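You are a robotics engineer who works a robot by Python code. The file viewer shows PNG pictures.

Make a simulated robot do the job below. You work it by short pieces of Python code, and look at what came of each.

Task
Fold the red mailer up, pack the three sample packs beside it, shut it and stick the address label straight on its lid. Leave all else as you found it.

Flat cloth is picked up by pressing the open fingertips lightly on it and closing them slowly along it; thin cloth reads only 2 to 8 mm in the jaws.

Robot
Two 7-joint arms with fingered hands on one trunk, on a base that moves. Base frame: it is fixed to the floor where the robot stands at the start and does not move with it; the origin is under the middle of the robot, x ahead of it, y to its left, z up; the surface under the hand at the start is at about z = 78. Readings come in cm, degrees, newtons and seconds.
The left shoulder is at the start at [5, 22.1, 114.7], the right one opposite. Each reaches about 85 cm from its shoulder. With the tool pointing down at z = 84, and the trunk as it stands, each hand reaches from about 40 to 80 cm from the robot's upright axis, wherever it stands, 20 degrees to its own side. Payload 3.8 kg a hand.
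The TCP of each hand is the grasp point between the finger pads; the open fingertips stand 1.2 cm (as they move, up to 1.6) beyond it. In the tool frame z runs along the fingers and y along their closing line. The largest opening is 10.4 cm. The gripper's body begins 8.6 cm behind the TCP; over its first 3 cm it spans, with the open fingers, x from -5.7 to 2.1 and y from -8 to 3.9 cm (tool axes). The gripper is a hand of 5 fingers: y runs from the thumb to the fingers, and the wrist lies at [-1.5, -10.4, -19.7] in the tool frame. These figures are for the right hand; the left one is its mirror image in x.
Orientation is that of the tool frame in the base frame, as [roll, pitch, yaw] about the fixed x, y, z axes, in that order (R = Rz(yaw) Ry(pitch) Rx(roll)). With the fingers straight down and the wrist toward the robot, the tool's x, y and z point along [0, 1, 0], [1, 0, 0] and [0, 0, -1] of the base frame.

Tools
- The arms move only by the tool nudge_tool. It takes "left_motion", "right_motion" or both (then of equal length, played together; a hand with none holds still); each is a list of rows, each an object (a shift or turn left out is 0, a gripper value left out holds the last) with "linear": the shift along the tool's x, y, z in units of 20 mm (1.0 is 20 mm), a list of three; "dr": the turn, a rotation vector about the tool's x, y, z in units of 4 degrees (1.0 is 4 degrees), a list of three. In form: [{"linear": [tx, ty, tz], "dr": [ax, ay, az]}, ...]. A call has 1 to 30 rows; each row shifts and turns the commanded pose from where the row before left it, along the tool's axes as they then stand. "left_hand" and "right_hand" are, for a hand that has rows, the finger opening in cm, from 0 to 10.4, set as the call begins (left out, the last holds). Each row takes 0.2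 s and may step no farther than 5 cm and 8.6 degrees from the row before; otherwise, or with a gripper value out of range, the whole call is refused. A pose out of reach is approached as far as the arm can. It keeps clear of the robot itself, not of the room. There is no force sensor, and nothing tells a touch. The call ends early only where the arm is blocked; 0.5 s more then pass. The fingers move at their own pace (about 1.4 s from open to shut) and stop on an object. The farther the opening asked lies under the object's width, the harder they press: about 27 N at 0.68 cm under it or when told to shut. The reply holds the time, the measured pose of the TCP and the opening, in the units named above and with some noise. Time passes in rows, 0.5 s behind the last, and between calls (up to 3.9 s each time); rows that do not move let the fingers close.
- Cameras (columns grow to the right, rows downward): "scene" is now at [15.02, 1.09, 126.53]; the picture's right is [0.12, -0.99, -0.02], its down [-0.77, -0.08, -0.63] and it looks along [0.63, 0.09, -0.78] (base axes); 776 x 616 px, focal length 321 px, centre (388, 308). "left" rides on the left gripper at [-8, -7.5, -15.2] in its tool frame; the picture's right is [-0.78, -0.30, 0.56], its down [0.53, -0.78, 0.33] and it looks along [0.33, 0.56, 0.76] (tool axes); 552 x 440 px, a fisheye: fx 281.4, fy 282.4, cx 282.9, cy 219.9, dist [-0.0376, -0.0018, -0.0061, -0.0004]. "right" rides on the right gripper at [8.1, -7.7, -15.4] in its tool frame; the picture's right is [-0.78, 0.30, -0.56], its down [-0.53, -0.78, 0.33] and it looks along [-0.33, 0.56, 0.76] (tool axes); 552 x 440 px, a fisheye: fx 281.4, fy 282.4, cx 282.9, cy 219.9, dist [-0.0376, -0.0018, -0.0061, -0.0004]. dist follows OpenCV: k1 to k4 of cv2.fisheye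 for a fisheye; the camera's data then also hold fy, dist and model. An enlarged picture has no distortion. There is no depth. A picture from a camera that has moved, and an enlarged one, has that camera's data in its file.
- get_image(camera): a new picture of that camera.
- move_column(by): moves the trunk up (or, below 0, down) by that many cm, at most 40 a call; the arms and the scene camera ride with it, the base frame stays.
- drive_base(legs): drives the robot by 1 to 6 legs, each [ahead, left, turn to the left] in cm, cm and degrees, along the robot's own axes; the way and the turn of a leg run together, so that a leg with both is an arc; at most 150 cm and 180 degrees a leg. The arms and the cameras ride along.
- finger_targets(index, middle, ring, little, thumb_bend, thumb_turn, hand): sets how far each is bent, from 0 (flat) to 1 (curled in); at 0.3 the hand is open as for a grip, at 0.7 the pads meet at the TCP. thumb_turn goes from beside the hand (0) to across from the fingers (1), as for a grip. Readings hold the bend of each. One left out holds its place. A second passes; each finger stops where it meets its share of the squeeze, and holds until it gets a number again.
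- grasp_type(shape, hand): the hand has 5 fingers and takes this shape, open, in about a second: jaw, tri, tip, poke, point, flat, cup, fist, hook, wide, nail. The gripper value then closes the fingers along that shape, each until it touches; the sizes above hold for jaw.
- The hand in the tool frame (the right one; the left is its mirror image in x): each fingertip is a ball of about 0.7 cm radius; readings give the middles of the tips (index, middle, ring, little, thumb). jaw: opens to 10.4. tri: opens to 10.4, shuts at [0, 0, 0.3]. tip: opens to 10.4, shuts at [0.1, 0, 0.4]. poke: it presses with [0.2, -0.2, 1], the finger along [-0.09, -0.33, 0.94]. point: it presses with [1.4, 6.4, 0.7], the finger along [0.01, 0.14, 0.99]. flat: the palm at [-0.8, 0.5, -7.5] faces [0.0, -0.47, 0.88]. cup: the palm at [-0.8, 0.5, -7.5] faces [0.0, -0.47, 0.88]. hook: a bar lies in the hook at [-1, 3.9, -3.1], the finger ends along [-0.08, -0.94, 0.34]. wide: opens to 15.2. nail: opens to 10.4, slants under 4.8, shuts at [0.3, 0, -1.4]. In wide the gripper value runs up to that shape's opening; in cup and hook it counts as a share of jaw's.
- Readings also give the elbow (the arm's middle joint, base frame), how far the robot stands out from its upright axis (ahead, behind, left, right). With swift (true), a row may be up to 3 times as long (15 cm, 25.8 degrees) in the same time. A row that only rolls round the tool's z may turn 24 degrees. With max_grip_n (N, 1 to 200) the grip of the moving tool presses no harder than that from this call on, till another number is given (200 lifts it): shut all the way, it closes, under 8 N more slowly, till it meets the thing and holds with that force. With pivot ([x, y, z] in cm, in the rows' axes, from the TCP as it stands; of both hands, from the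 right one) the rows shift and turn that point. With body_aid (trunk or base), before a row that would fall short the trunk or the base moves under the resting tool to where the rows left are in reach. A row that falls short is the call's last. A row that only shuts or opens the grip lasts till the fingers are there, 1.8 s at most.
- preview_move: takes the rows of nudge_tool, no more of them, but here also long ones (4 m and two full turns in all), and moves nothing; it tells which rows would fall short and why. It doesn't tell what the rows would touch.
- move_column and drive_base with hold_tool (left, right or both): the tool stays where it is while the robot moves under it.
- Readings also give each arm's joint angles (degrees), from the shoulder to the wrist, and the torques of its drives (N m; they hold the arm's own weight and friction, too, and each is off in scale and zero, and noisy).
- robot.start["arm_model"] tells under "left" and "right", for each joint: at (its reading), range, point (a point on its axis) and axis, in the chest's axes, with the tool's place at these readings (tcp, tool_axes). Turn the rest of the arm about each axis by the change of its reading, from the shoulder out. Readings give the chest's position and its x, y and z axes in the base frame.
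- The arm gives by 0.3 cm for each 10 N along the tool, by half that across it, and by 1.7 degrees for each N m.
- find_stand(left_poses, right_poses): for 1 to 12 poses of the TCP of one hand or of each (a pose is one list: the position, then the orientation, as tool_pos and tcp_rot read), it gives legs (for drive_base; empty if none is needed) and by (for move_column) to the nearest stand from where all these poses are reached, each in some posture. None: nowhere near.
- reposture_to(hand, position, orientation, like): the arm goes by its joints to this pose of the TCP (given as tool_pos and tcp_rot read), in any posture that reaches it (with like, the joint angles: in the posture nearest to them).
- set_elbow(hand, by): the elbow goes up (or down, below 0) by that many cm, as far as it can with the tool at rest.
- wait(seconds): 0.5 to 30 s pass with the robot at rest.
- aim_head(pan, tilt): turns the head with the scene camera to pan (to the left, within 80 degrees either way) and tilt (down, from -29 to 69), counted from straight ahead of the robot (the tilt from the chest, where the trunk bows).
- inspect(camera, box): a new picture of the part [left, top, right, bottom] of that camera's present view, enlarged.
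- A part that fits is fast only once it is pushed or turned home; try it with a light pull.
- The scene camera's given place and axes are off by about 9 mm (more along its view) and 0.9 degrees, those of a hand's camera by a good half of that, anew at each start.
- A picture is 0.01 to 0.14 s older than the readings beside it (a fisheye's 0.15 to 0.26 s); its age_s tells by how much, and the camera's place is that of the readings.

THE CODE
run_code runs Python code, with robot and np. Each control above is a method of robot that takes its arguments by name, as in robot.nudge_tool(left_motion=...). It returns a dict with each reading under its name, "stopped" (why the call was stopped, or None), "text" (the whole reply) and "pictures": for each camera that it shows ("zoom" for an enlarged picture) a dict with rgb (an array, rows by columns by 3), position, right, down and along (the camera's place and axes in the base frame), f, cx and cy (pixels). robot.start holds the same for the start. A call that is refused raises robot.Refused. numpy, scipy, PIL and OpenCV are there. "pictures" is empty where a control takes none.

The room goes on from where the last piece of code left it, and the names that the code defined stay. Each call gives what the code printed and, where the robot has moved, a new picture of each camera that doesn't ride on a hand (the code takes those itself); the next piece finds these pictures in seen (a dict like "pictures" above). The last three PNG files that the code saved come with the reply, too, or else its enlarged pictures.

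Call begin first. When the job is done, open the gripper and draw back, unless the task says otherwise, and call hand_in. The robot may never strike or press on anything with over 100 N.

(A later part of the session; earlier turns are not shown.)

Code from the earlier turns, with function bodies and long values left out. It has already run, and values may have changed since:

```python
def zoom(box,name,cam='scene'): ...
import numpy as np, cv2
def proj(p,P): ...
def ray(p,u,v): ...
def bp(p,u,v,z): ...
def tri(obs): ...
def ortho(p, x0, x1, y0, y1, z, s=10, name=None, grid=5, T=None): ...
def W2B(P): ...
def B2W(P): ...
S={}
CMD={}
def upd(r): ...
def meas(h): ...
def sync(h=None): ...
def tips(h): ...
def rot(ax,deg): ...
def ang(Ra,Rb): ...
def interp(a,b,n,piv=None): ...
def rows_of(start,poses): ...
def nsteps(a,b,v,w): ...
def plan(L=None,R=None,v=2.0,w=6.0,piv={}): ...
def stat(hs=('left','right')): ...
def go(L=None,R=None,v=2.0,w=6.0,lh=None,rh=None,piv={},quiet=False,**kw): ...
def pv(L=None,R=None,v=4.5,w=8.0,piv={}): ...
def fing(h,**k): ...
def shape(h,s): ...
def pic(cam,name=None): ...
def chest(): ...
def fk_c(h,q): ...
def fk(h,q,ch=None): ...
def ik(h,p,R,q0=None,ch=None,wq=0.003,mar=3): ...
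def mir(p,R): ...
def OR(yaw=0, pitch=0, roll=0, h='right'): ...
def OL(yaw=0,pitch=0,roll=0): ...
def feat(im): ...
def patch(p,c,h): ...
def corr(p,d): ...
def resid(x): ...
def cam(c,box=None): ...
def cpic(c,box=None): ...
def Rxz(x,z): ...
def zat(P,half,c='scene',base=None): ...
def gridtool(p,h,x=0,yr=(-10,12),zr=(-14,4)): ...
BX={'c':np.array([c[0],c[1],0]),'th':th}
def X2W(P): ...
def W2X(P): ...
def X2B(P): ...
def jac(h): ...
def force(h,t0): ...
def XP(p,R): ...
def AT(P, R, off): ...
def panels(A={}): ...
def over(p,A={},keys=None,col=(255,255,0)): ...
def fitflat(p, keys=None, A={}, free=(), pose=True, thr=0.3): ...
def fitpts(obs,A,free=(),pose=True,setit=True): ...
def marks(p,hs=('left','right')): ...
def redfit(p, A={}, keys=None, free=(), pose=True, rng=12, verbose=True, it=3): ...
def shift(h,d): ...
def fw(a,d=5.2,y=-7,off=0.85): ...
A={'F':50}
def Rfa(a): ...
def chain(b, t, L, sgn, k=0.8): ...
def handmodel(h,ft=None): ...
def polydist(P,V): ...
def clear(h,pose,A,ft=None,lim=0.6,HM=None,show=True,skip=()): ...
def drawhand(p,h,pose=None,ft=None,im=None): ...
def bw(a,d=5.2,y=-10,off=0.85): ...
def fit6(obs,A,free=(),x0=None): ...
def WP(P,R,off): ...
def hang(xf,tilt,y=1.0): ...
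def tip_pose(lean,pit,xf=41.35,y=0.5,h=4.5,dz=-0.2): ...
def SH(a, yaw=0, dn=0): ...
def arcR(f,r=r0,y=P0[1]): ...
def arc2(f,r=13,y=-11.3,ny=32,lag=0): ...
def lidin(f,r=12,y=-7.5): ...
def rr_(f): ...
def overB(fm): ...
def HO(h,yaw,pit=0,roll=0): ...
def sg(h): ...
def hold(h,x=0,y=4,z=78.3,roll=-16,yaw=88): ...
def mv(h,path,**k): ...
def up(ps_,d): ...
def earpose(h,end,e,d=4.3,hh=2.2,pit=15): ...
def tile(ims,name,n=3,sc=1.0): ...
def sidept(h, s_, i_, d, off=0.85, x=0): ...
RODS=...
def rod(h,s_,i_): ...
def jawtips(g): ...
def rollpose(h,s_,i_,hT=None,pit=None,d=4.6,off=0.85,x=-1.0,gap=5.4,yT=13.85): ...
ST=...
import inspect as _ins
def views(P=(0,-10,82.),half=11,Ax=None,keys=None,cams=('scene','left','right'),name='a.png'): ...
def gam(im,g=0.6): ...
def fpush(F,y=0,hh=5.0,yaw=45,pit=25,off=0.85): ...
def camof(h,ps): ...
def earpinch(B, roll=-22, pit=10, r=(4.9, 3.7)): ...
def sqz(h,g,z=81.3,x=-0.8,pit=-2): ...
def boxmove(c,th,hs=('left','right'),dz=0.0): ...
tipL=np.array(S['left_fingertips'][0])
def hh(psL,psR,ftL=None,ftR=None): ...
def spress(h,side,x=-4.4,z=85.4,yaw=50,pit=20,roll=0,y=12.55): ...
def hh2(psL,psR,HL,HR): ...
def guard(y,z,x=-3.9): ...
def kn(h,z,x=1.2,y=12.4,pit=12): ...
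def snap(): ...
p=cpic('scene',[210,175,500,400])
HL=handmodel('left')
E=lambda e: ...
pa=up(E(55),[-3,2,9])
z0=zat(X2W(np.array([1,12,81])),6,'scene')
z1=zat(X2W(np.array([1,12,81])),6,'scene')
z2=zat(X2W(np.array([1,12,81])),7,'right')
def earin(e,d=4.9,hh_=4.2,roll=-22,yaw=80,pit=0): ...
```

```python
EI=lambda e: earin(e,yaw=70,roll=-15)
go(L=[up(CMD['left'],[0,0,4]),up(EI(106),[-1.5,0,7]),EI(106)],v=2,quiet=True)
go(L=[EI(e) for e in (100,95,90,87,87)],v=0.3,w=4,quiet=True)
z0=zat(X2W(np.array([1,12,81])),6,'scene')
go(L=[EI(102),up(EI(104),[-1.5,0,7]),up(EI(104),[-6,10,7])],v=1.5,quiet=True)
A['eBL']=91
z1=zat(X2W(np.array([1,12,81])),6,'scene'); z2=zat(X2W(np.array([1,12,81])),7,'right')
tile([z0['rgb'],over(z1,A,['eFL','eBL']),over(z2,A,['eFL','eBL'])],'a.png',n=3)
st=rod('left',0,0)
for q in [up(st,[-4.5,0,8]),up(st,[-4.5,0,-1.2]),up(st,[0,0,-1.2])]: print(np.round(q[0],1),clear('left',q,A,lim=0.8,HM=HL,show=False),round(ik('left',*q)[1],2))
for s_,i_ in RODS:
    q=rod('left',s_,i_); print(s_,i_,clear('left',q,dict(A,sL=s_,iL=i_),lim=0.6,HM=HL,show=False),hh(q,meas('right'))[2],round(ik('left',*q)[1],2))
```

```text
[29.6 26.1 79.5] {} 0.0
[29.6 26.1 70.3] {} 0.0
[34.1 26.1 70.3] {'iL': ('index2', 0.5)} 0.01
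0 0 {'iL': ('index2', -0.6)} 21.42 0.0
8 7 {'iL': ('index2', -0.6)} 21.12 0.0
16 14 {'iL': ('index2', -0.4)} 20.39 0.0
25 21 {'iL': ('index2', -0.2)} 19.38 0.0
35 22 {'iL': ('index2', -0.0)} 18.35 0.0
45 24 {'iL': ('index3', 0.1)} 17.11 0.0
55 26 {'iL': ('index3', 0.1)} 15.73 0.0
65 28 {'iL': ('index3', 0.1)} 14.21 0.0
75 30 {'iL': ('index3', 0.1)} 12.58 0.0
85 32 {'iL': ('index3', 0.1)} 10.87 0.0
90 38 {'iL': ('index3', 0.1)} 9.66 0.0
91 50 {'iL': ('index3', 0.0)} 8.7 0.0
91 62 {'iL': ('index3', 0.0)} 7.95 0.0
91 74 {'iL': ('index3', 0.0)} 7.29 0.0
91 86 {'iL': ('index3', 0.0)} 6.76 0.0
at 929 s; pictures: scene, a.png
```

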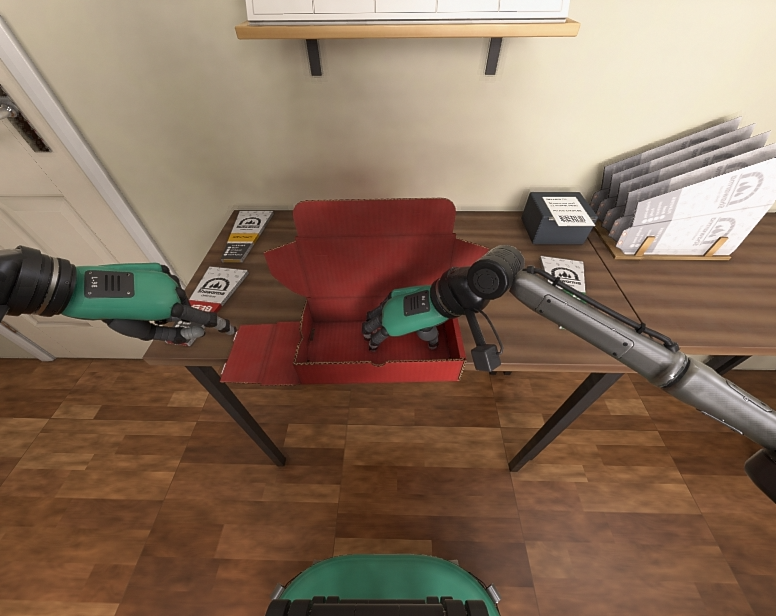

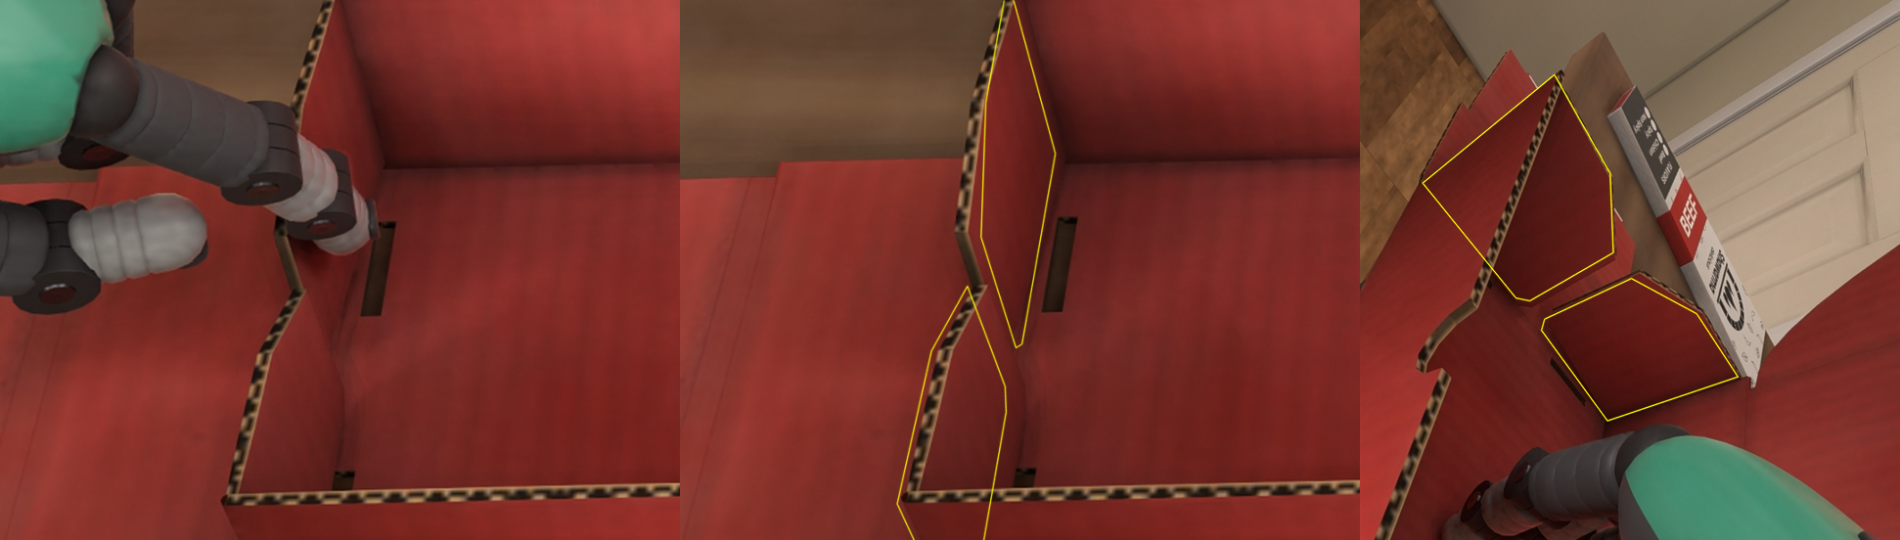

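```python
go(L=[up(E(60),[-1,1,4]),E(65)],v=2,quiet=True)
go(L=[E(e) for e in (78,85,90,93,93)],v=0.35,w=3,quiet=True)
z0=zat(X2W(np.array([1,12,81])),6,'scene')
go(L=[E(75),up(E(60),[-1,2,3]),up(E(58),[-7,5,7])],v=1.5,quiet=True)
z1=zat(X2W(np.array([1,12,81])),6,'scene')
tile([z0['rgb'],over(z1,A,['eFL','eBL'])],'a.png',n=2)
```

```text
at 936 s; pictures: scene, a.png
```

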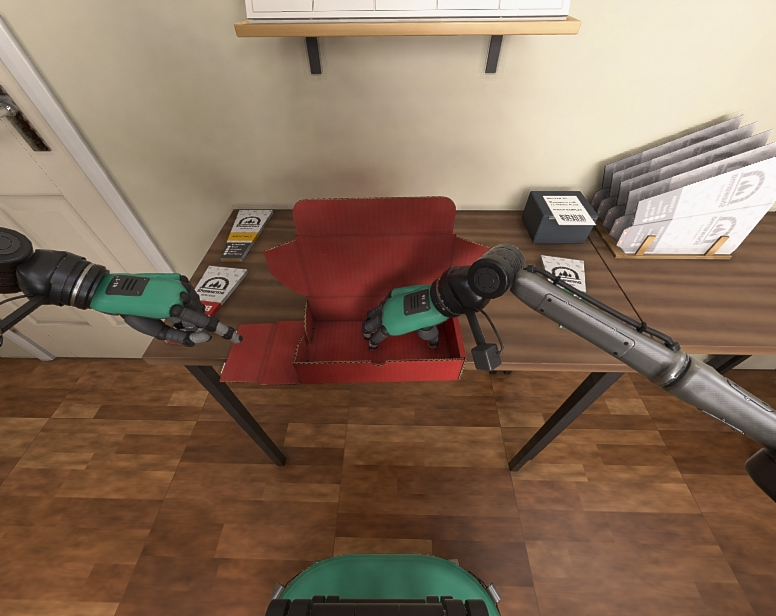

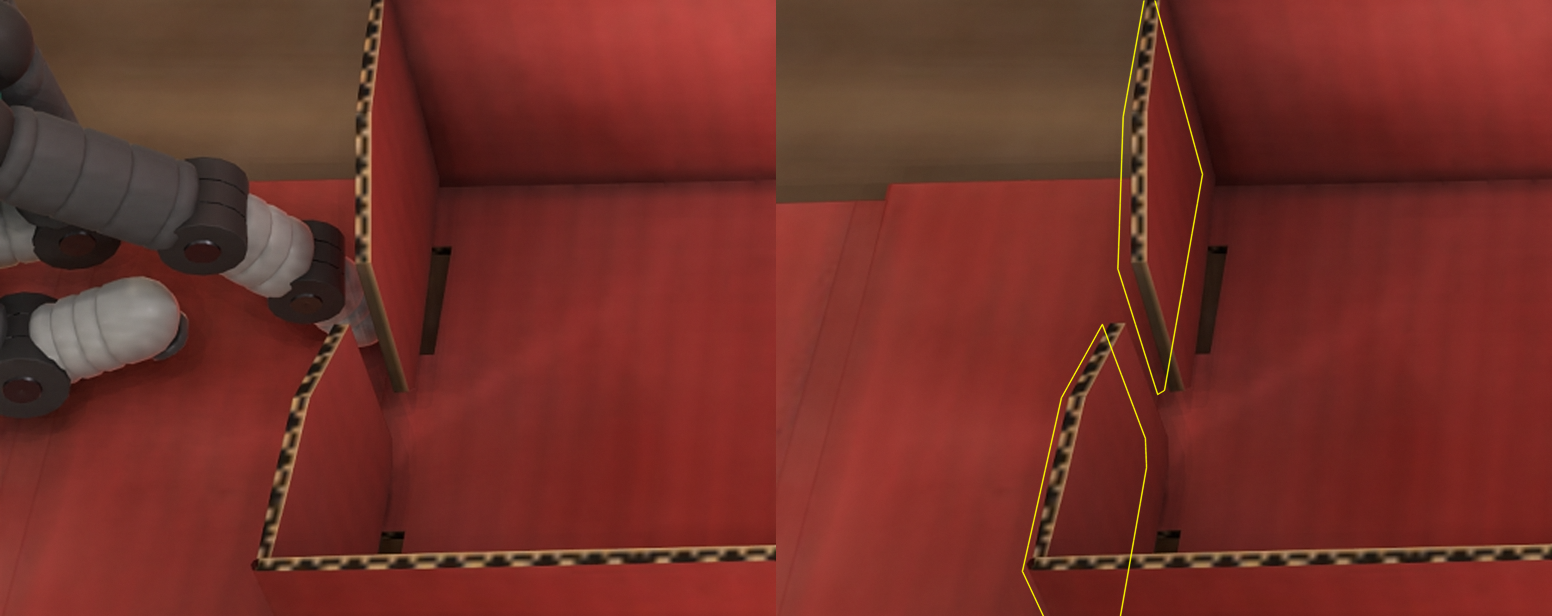

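```python
BX['c']=BX['c']+np.array([0,-0.15,0]); A.update(eBL=92,eFL=90)
st=rod('left',0,0)
go(L=[up(st,[-5,0,11]),up(st,[-4.5,0,-1.2]),up(st,[0,0,-1.2])],v=2,w=6)
go(L=[rod('left',s_,i_) for s_,i_ in RODS[:7]],v=1.0,w=4)
z1=zat(X2W(np.array([-2,17,82])),9,'scene'); z2=zat(X2W(np.array([0,15,82])),9,'right'); z3=cpic('left')
tile([z1['rgb'],z2['rgb'],z3['rgb']],'a.png',n=3)
```

```text
left p [34.19 25.82 70.28] err [ 0.13 -0.11 -0.06] angerr 0.2 gap 0.0 q [-21.9, -0.3, 17.3, 93.9, 142.1, -47.2, -137.8]
left p [34.43 20.57 81.9 ] err [ 0.19 -0.1  -0.13] angerr 0.4 gap 9.59 q [-34.4, 6.6, 7.3, 125.9, 133.6, -19.5, -124.1]
at 948 s; pictures: scene, a.png
```

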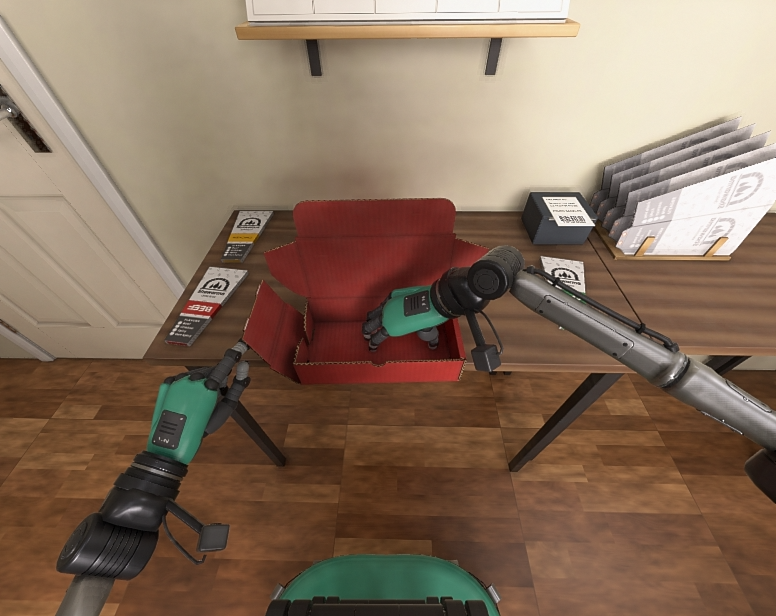

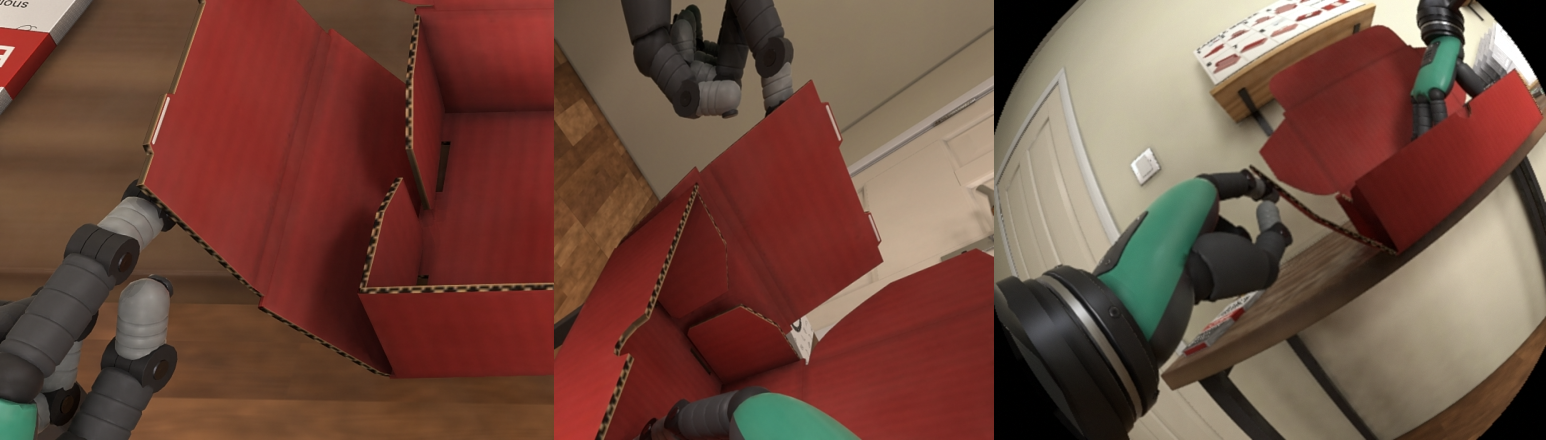

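```python
go(L=[rod('left',s_,i_) for s_,i_ in RODS[7:]],v=0.9,w=4)
z1=zat(X2W(np.array([-2,12,83])),8,'scene'); z2=zat(X2W(np.array([0,12,82])),8,'right')
go(L=[rod('left',s_,i_) for s_,i_ in [(91,70),(88,55),(80,45),(70,38),(58,30)]],v=1.2,w=5,quiet=True)
go(L=[up(CMD['left'],[-6,3,0])],v=2,quiet=True)
A.update(sL=65,iL=40)
z3=zat(X2W(np.array([-2,14,84])),9,'scene')
tile([z1['rgb'],z2['rgb'],over(z3,A,['sL','iL'])],'a.png',n=3)
```

```text
left p [33.54 11.12 81.37] err [ 0.07 -0.17  0.09] angerr 0.6 gap 0.01 q [-31.2, 18.3, -15.1, 133.6, 131.5, 12.2, -127.3]
at 955 s; pictures: scene, a.png
```

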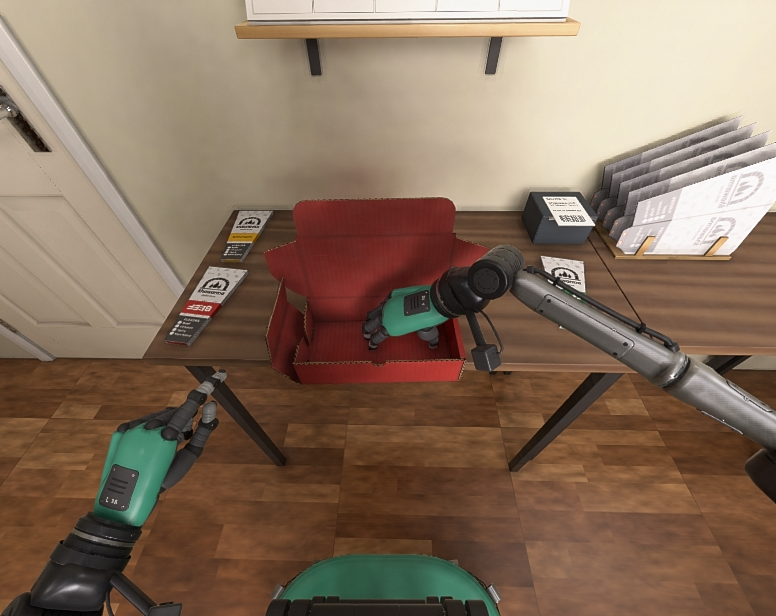

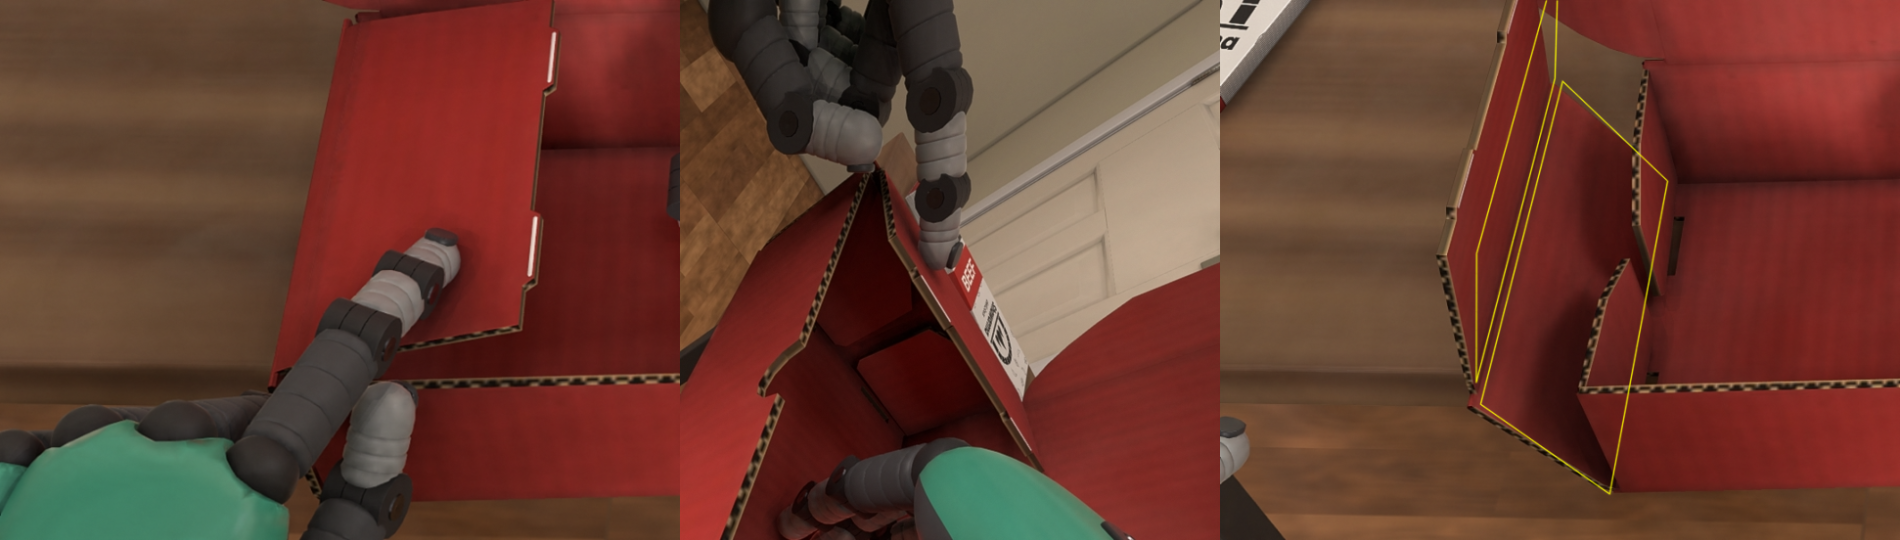

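```python
A.update(sL=63,iL=36)
go(L=[up(CMD['left'],[0,5,4])],v=2,quiet=True)
shape('left','jaw'); upd(robot.wait(seconds=1.5)); go(L=CMD['left'],lh=5.4,max_grip_n=200,quiet=True); upd(robot.wait(seconds=1.0))
HL=handmodel('left')
p0_=rollpose('left',s_=63,i_=36,pit=55,off=2.5)[0]
pathL=[(np.array([38,30,90.]),OL(50,35)),up(p0_,[0,4,1]),p0_]
for q in pathL: print(np.round(q[0],1),clear('left',q,A,lim=1.0,HM=HL,show=False))
for k in ST[1:]:
    q,g,pit=rollpose('left',**k); print(k,clear('left',q,dict(A,sL=k['s_'],iL=k['i_']),ft=None,lim=0.6,HM=HL,show=False,skip=('sL','iL','eFL','eBL')),hh(q,meas('right')),round(ik('left',*q)[1],2))
pv(L=pathL)
```

```text
[38. 30. 90.] {}
[40.1 24.2 87.5] {}
[40.1 20.2 86.5] {}
{'s_': 72, 'i_': 48, 'pit': 53} {} ('middle3', 'middle1', 10.84) 0.01
{'s_': 80, 'i_': 56, 'pit': 49} {} ('middle3', 'middle1', 8.76) 0.01
{'s_': 87, 'i_': 63, 'pit': 45} {} ('middle3', 'middle1', 6.92) 0.01
{'s_': 91, 'i_': 70, 'hT': 4.6} {} ('middle3', 'middle1', 5.69) 0.0
{'s_': 91, 'i_': 90, 'hT': 4.2} {} ('middle3', 'middle1', 4.46) 0.0
{'s_': 91, 'i_': 108, 'hT': 3.8} {} ('middle2', 'middle1', 3.34) 0.0
{'s_': 91, 'i_': 122, 'hT': 3.6} {} ('middle2', 'middle1', 2.86) 0.01
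{'s_': 91, 'i_': 135, 'hT': 3.3} {} ('middle2', 'middle1', 2.67) 0.01
{'s_': 91, 'i_': 146, 'hT': 2.9} {} ('middle1', 'middle1', 2.45) 0.01
{'s_': 91, 'i_': 156, 'hT': 2.6} {} ('middle1', 'middle1', 2.34) 0.01
{'s_': 91, 'i_': 164, 'hT': 2.3} {} ('middle1', 'middle1', 2.48) 0.01
{'s_': 91, 'i_': 172, 'hT': 2.1} {} ('middle1', 'middle1', 2.64) 0.01
{'s_': 90, 'i_': 180, 'hT': 2.0} {'base': ('middle3', 0.6)} ('middle1', 'middle1', 2.84) 0.01
every row is in reach
at 962 s; pictures: scene
```

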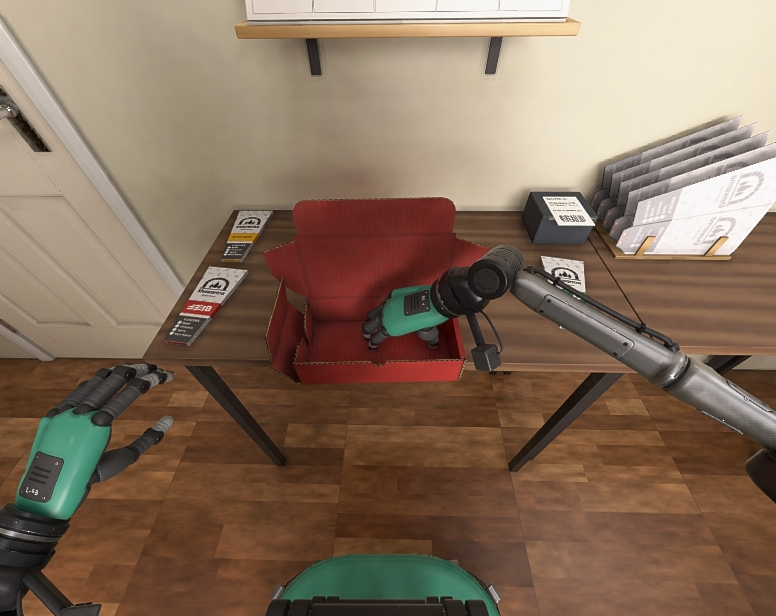

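```python
go(L=pathL,v=2,w=6,quiet=True)
for k in ST[1:8]:
    ps_,g,pit=rollpose('left',**dict(k,yT=13.95))
    kw={}
    if abs(g-S['left_finger_gap'])>0.3: kw['lh']=float(g)
    go(L=ps_,v=0.8,w=4,max_grip_n=20,quiet=True,**kw)
    print(k,np.round(meas('left')[0]-CMD['left'][0],2),S['left_finger_gap'],np.round(W2X(tips('left'))[[1,4]],1).tolist())
views(P=(0,10,82.))
```

```text
{'s_': 72, 'i_': 48, 'pit': 53} [ 0.   -0.06  0.01] 5.38 [[0.1, 13.3, 88.9], [-1.0, 17.5, 83.5]]
{'s_': 80, 'i_': 56, 'pit': 49} [ 0.09 -0.17  0.04] 5.39 [[0.3, 11.1, 88.6], [-0.9, 15.7, 83.4]]
{'s_': 87, 'i_': 63, 'pit': 45} [ 0.01 -0.2  -0.16] 5.39 [[0.2, 9.4, 87.6], [-1.0, 14.3, 82.8]]
{'s_': 91, 'i_': 70, 'hT': 4.6} [ 0.   -0.15  0.03] 5.39 [[0.2, 8.5, 87.0], [-1.0, 13.8, 82.7]]
{'s_': 91, 'i_': 90, 'hT': 4.2} [ 0.04 -0.27 -0.02] 5.36 [[0.2, 7.7, 85.4], [-1.0, 13.7, 82.2]]
{'s_': 91, 'i_': 108, 'hT': 3.8} [ 0.05 -0.26  0.04] 4.99 [[0.1, 7.6, 84.0], [-0.9, 13.8, 81.9]]
{'s_': 91, 'i_': 122, 'hT': 3.6} [ 0.07 -0.28  0.02] 4.18 [[0.2, 7.9, 82.8], [-0.9, 13.5, 81.7]]
at 974 s; pictures: scene, a.png
```

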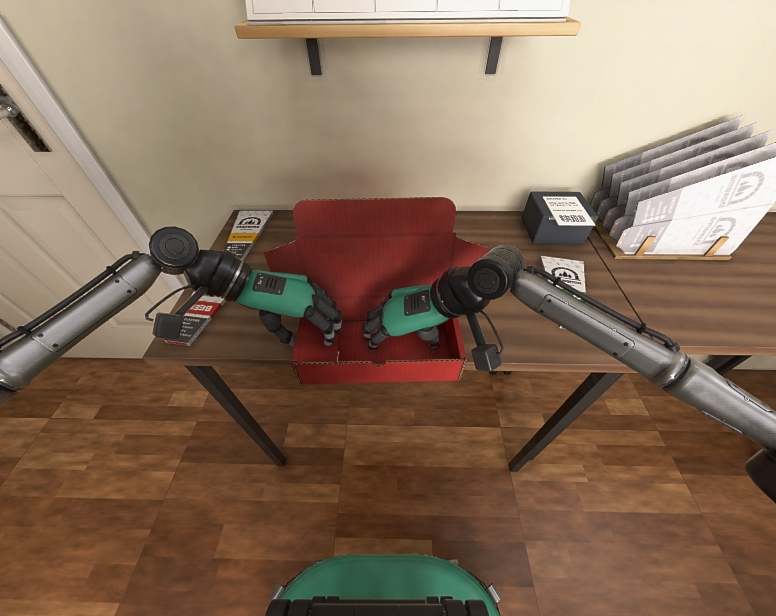

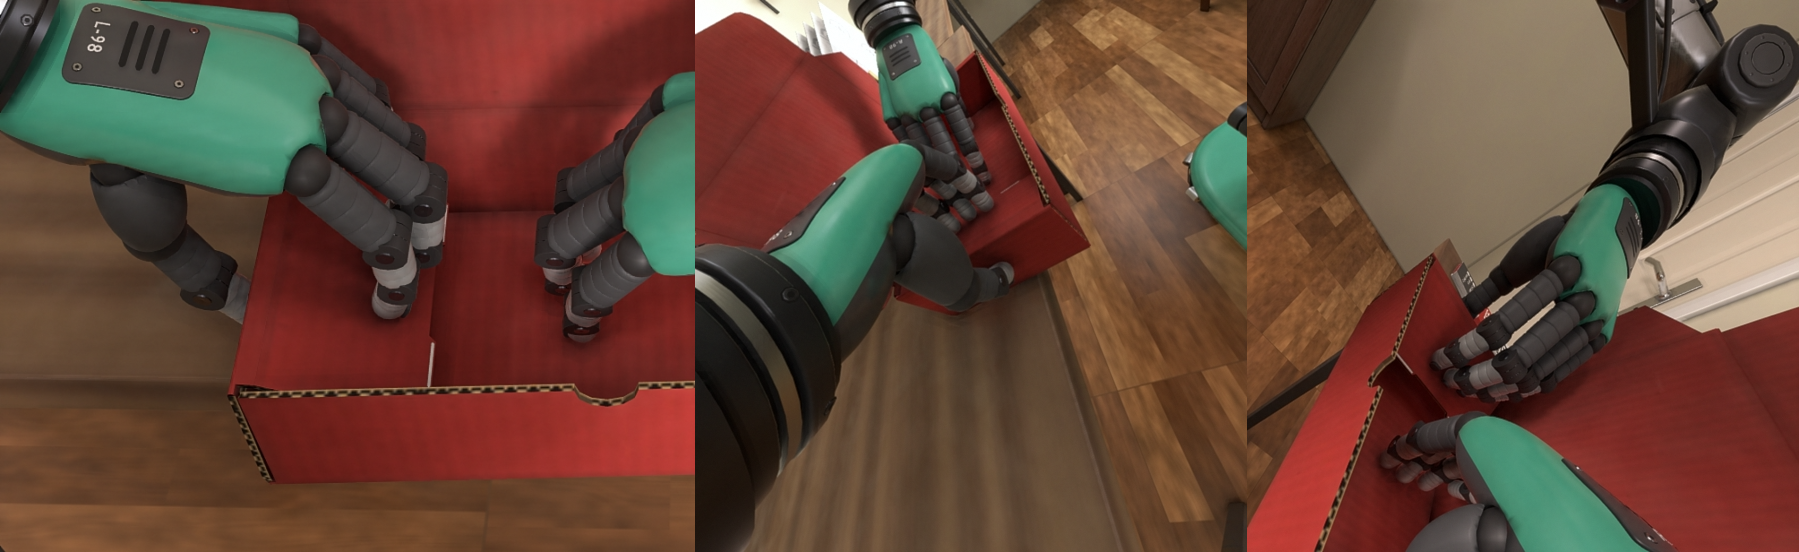

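```python
for k in ST[8:12]:
    ps_,g,pit=rollpose('left',**dict(k,yT=13.95)); ps_=up(ps_,[0,0.25,0])
    go(L=[ps_,ps_],v=0.5,w=3,lh=float(g),quiet=True)
    print(k,np.round(meas('left')[0]-CMD['left'][0],2),round(g,2),S['left_finger_gap'],np.round(W2X(tips('left'))[[1,4]],1).tolist())
    if S['left_finger_gap']>g+0.6: break
z1=zat(X2W(np.array([-3,11,81])),5,'scene'); z2=zat(X2W(np.array([2,11.5,79])),5,'right'); z3=zat(X2W(np.array([-6,12.6,84.3])),2.2,'left')
tile([gam(z['rgb']) for z in (z1,z2,z3)],'a.png',n=3)
```

```text
{'s_': 91, 'i_': 135, 'hT': 3.3} [ 0.24 -0.34  0.06] 3.95 3.55 [[0.3, 8.5, 81.9], [-0.8, 13.5, 81.5]]
{'s_': 91, 'i_': 146, 'hT': 2.9} [ 0.09 -0.32  0.14] 3.36 3.4 [[0.1, 9.0, 81.3], [-0.9, 13.8, 81.1]]
{'s_': 91, 'i_': 156, 'hT': 2.6} [ 0.13 -0.2  -0.22] 2.73 2.86 [[0.2, 9.8, 80.4], [-0.8, 13.5, 80.6]]
{'s_': 91, 'i_': 164, 'hT': 2.3} [ 0.16 -0.53  0.13] 2.17 2.39 [[0.2, 9.9, 80.4], [-0.9, 13.3, 80.6]]
at 978 s; pictures: scene, a.png
```

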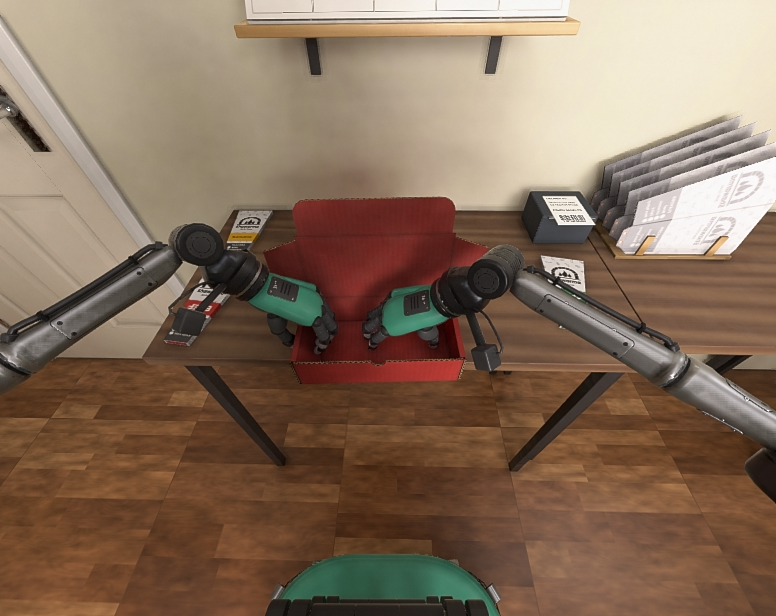

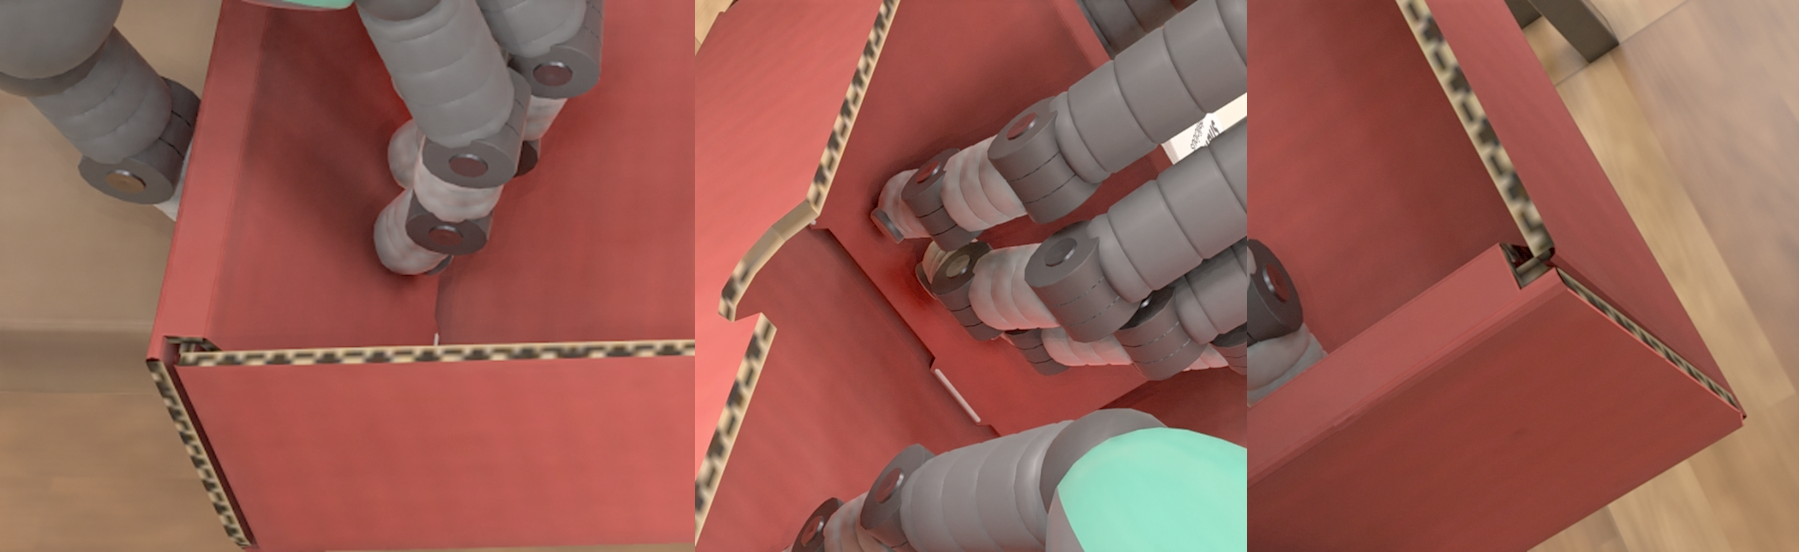

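```python
for k in [dict(s_=91,i_=168,hT=2.3),dict(s_=91,i_=174,hT=2.3),dict(s_=90,i_=180,hT=2.3)]:
    ps_,g,pit=rollpose('left',**dict(k,yT=13.85,d=4.3)); ps_=up(ps_,[0,0.2,0])
    go(L=[ps_,ps_,ps_],v=0.4,w=3,lh=0.0,max_grip_n=200,quiet=True)
    print(k,np.round(meas('left')[0]-CMD['left'][0],2),round(g,2),S['left_finger_gap'],S['left_bend'],np.round(W2X(tips('left'))[[0,1,4]],1).tolist())
    if S['left_finger_gap']>g+0.7: break
z1=zat(X2W(np.array([-3,11,81])),5,'scene'); z2=zat(X2W(np.array([2,11.5,79])),4,'right'); z3=zat(X2W(np.array([-6,12.6,84.3])),2.2,'left')
tile([gam(z['rgb']) for z in (z1,z2,z3)],'a.png',n=3)
```

```text
{'s_': 91, 'i_': 168, 'hT': 2.3} [ 0.05 -0.44  0.26] 1.71 1.94 [0.62, 0.62, 0.63, 0.66, 0.63, 1.0] [[-1.6, 10.3, 80.6], [0.3, 10.3, 80.6], [-0.9, 13.4, 80.7]]
{'s_': 91, 'i_': 174, 'hT': 2.3} [-0.01 -0.11  0.17] 1.29 1.24 [0.69, 0.68, 0.67, 0.69, 0.66, 1.0] [[-1.5, 11.4, 80.4], [0.0, 11.4, 80.5], [-0.9, 13.3, 80.7]]
{'s_': 90, 'i_': 180, 'hT': 2.3} [-0.03 -0.31  0.24] 0.82 1.15 [0.69, 0.68, 0.68, 0.69, 0.66, 1.0] [[-1.5, 11.4, 80.4], [0.0, 11.5, 80.5], [-1.0, 13.4, 80.8]]
at 982 s; pictures: scene, a.png
```

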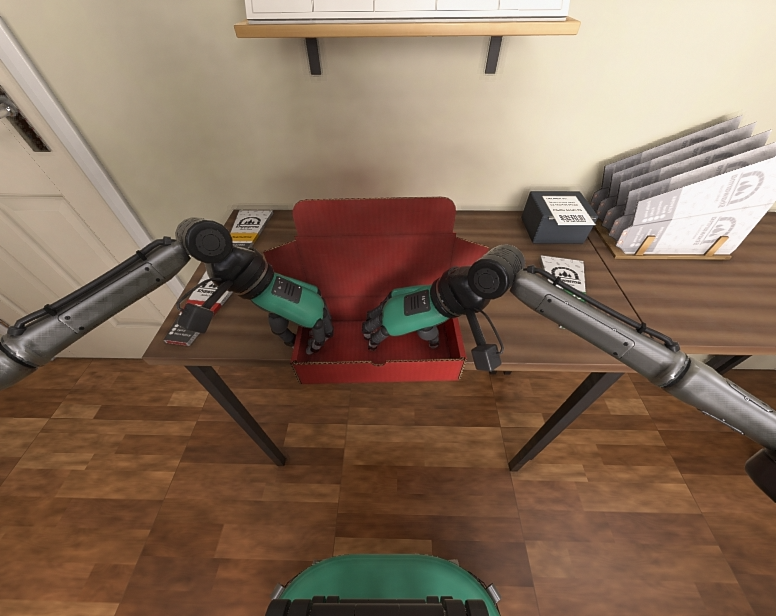

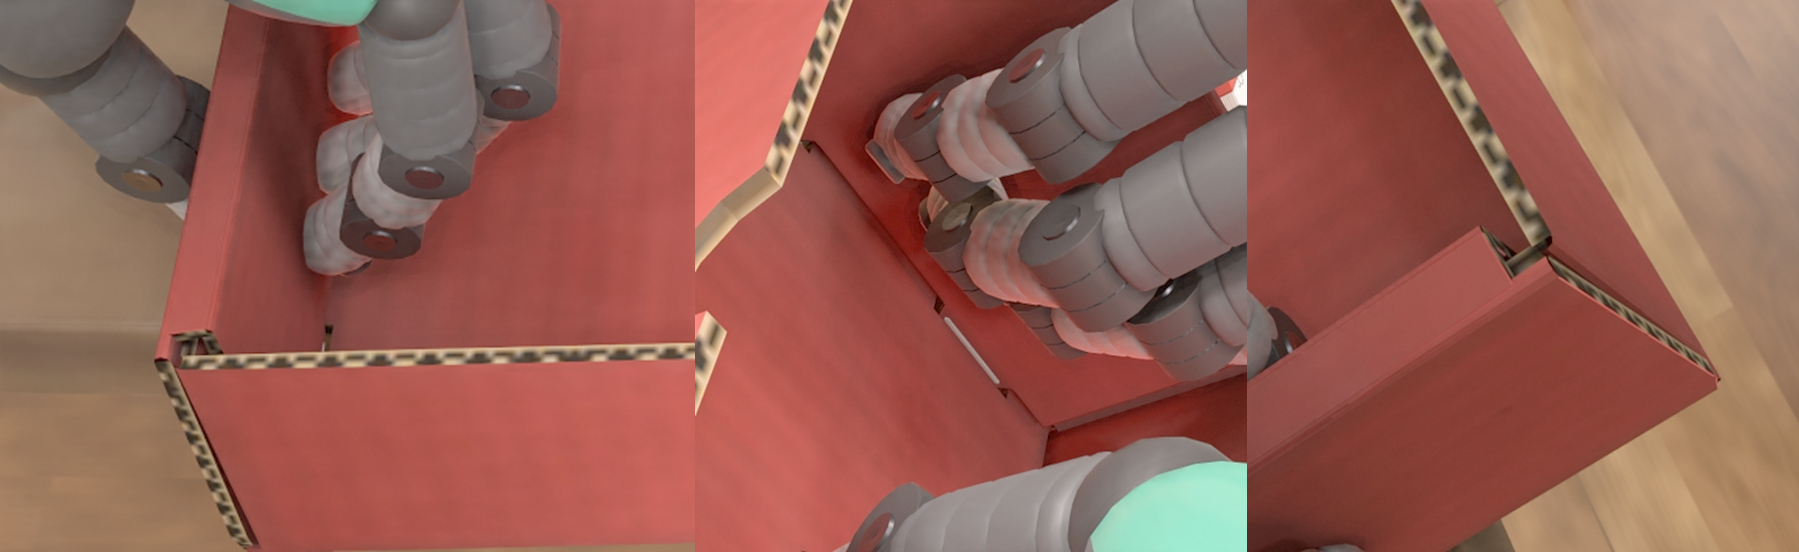

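```python
ims=[]
def tabL(): return gam(zat(X2W(np.array([3.45,12.3,78.2])),2.2,'right')['rgb'],0.55)
r=fing('left',index=0.74,middle=0.74,ring=0.73); upd(robot.wait(seconds=0.7))
print(np.round(meas('left')[0]-CMD['left'][0],2),S['left_finger_gap'],S['left_bend'],np.round(W2X(tips('left')),1).tolist())
ims.append(tabL())
z1=zat(X2W(np.array([-4,12,81])),3.5,'scene'); ims.append(gam(z1['rgb']))
tile(ims,'a.png',n=2)
```

```text
[ 0.08 -0.29  0.07] 0.49 [0.7, 0.7, 0.7, 0.69, 0.66, 1.0] [[-1.7, 11.7, 80.2], [0.1, 11.5, 80.3], [1.7, 11.6, 80.6], [3.3, 11.3, 81.7], [-0.9, 13.4, 80.6]]
at 983 s; pictures: scene, a.png
```

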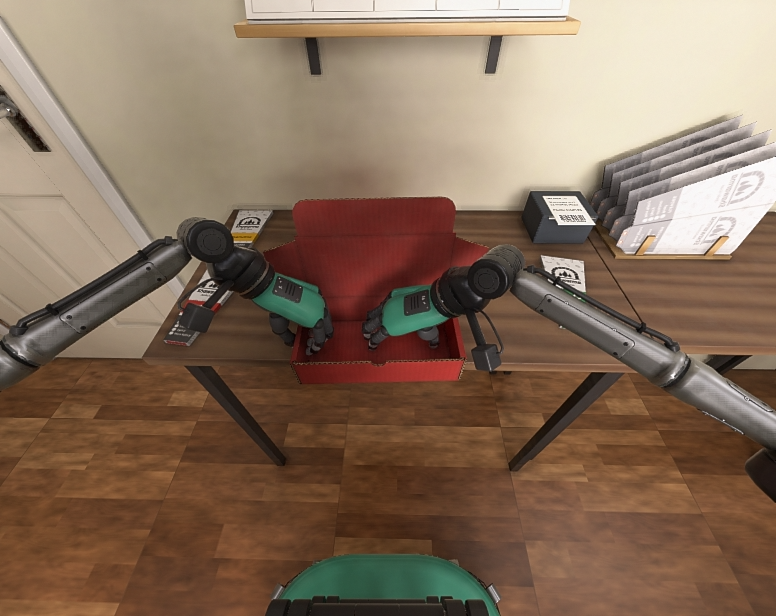

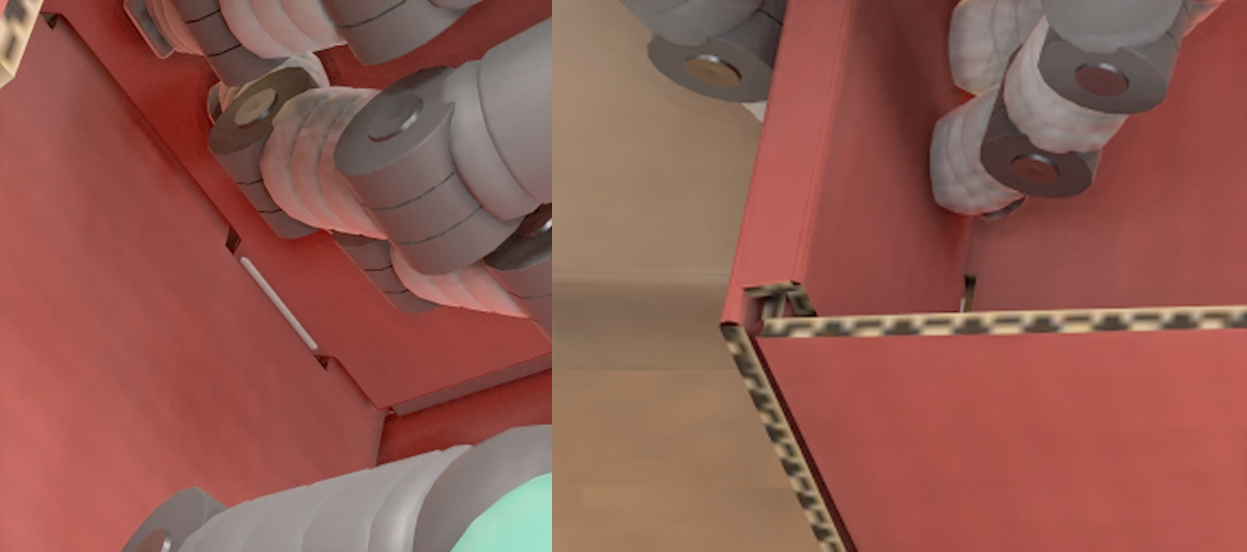

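```python
pL,RL=CMD['left']; base_L=(pL.copy(),RL.copy()); T=tips('left')[4]; tl0=np.array(S['left_joint torques'])
ims=[];ims2=[]
for a,dz in[(4,0.3),(7,0.7),(9,1.1)]:
    Q=rot('x',a)
    ps=(T+Q@(pL-T)+[0,0,-dz],Q@RL)
    go(L=[ps,ps],v=0.2,w=2,quiet=True)
    print(a,dz,S['left_bend'],S['left_finger_gap'],np.round(meas('left')[0]-CMD['left'][0],2),np.round(force('left',tl0),1),np.round(W2X(tips('left'))[[0,1,4]],1).tolist())
    ims.append(tabL()); ims2.append(gam(zat(X2W(np.array([-5,12.4,82.5])),3,'scene')['rgb']))
tile(ims+ims2,'a.png',n=3)
```

```text
4 0.3 [0.7, 0.7, 0.7, 0.69, 0.66, 1.0] 0.49 [ 0.12 -0.38  0.43] [-1.2 -0.7  4. ] [[-1.6, 11.6, 80.3], [0.1, 11.6, 80.4], [-0.9, 13.3, 80.7]]
7 0.7 [0.71, 0.71, 0.71, 0.69, 0.65, 1.0] 0.5 [ 0.09 -0.46  0.77] [-0.3 -0.7 10.7] [[-1.6, 11.7, 80.1], [0.1, 11.5, 80.3], [-0.9, 13.5, 80.6]]
9 1.1 [0.71, 0.71, 0.71, 0.69, 0.65, 1.0] 0.5 [ 0.1  -0.69  0.98] [-0.4 -1.  16.1] [[-1.6, 11.6, 80.1], [0.1, 11.4, 80.1], [-0.9, 13.3, 80.4]]
at 986 s; pictures: scene, a.png
```

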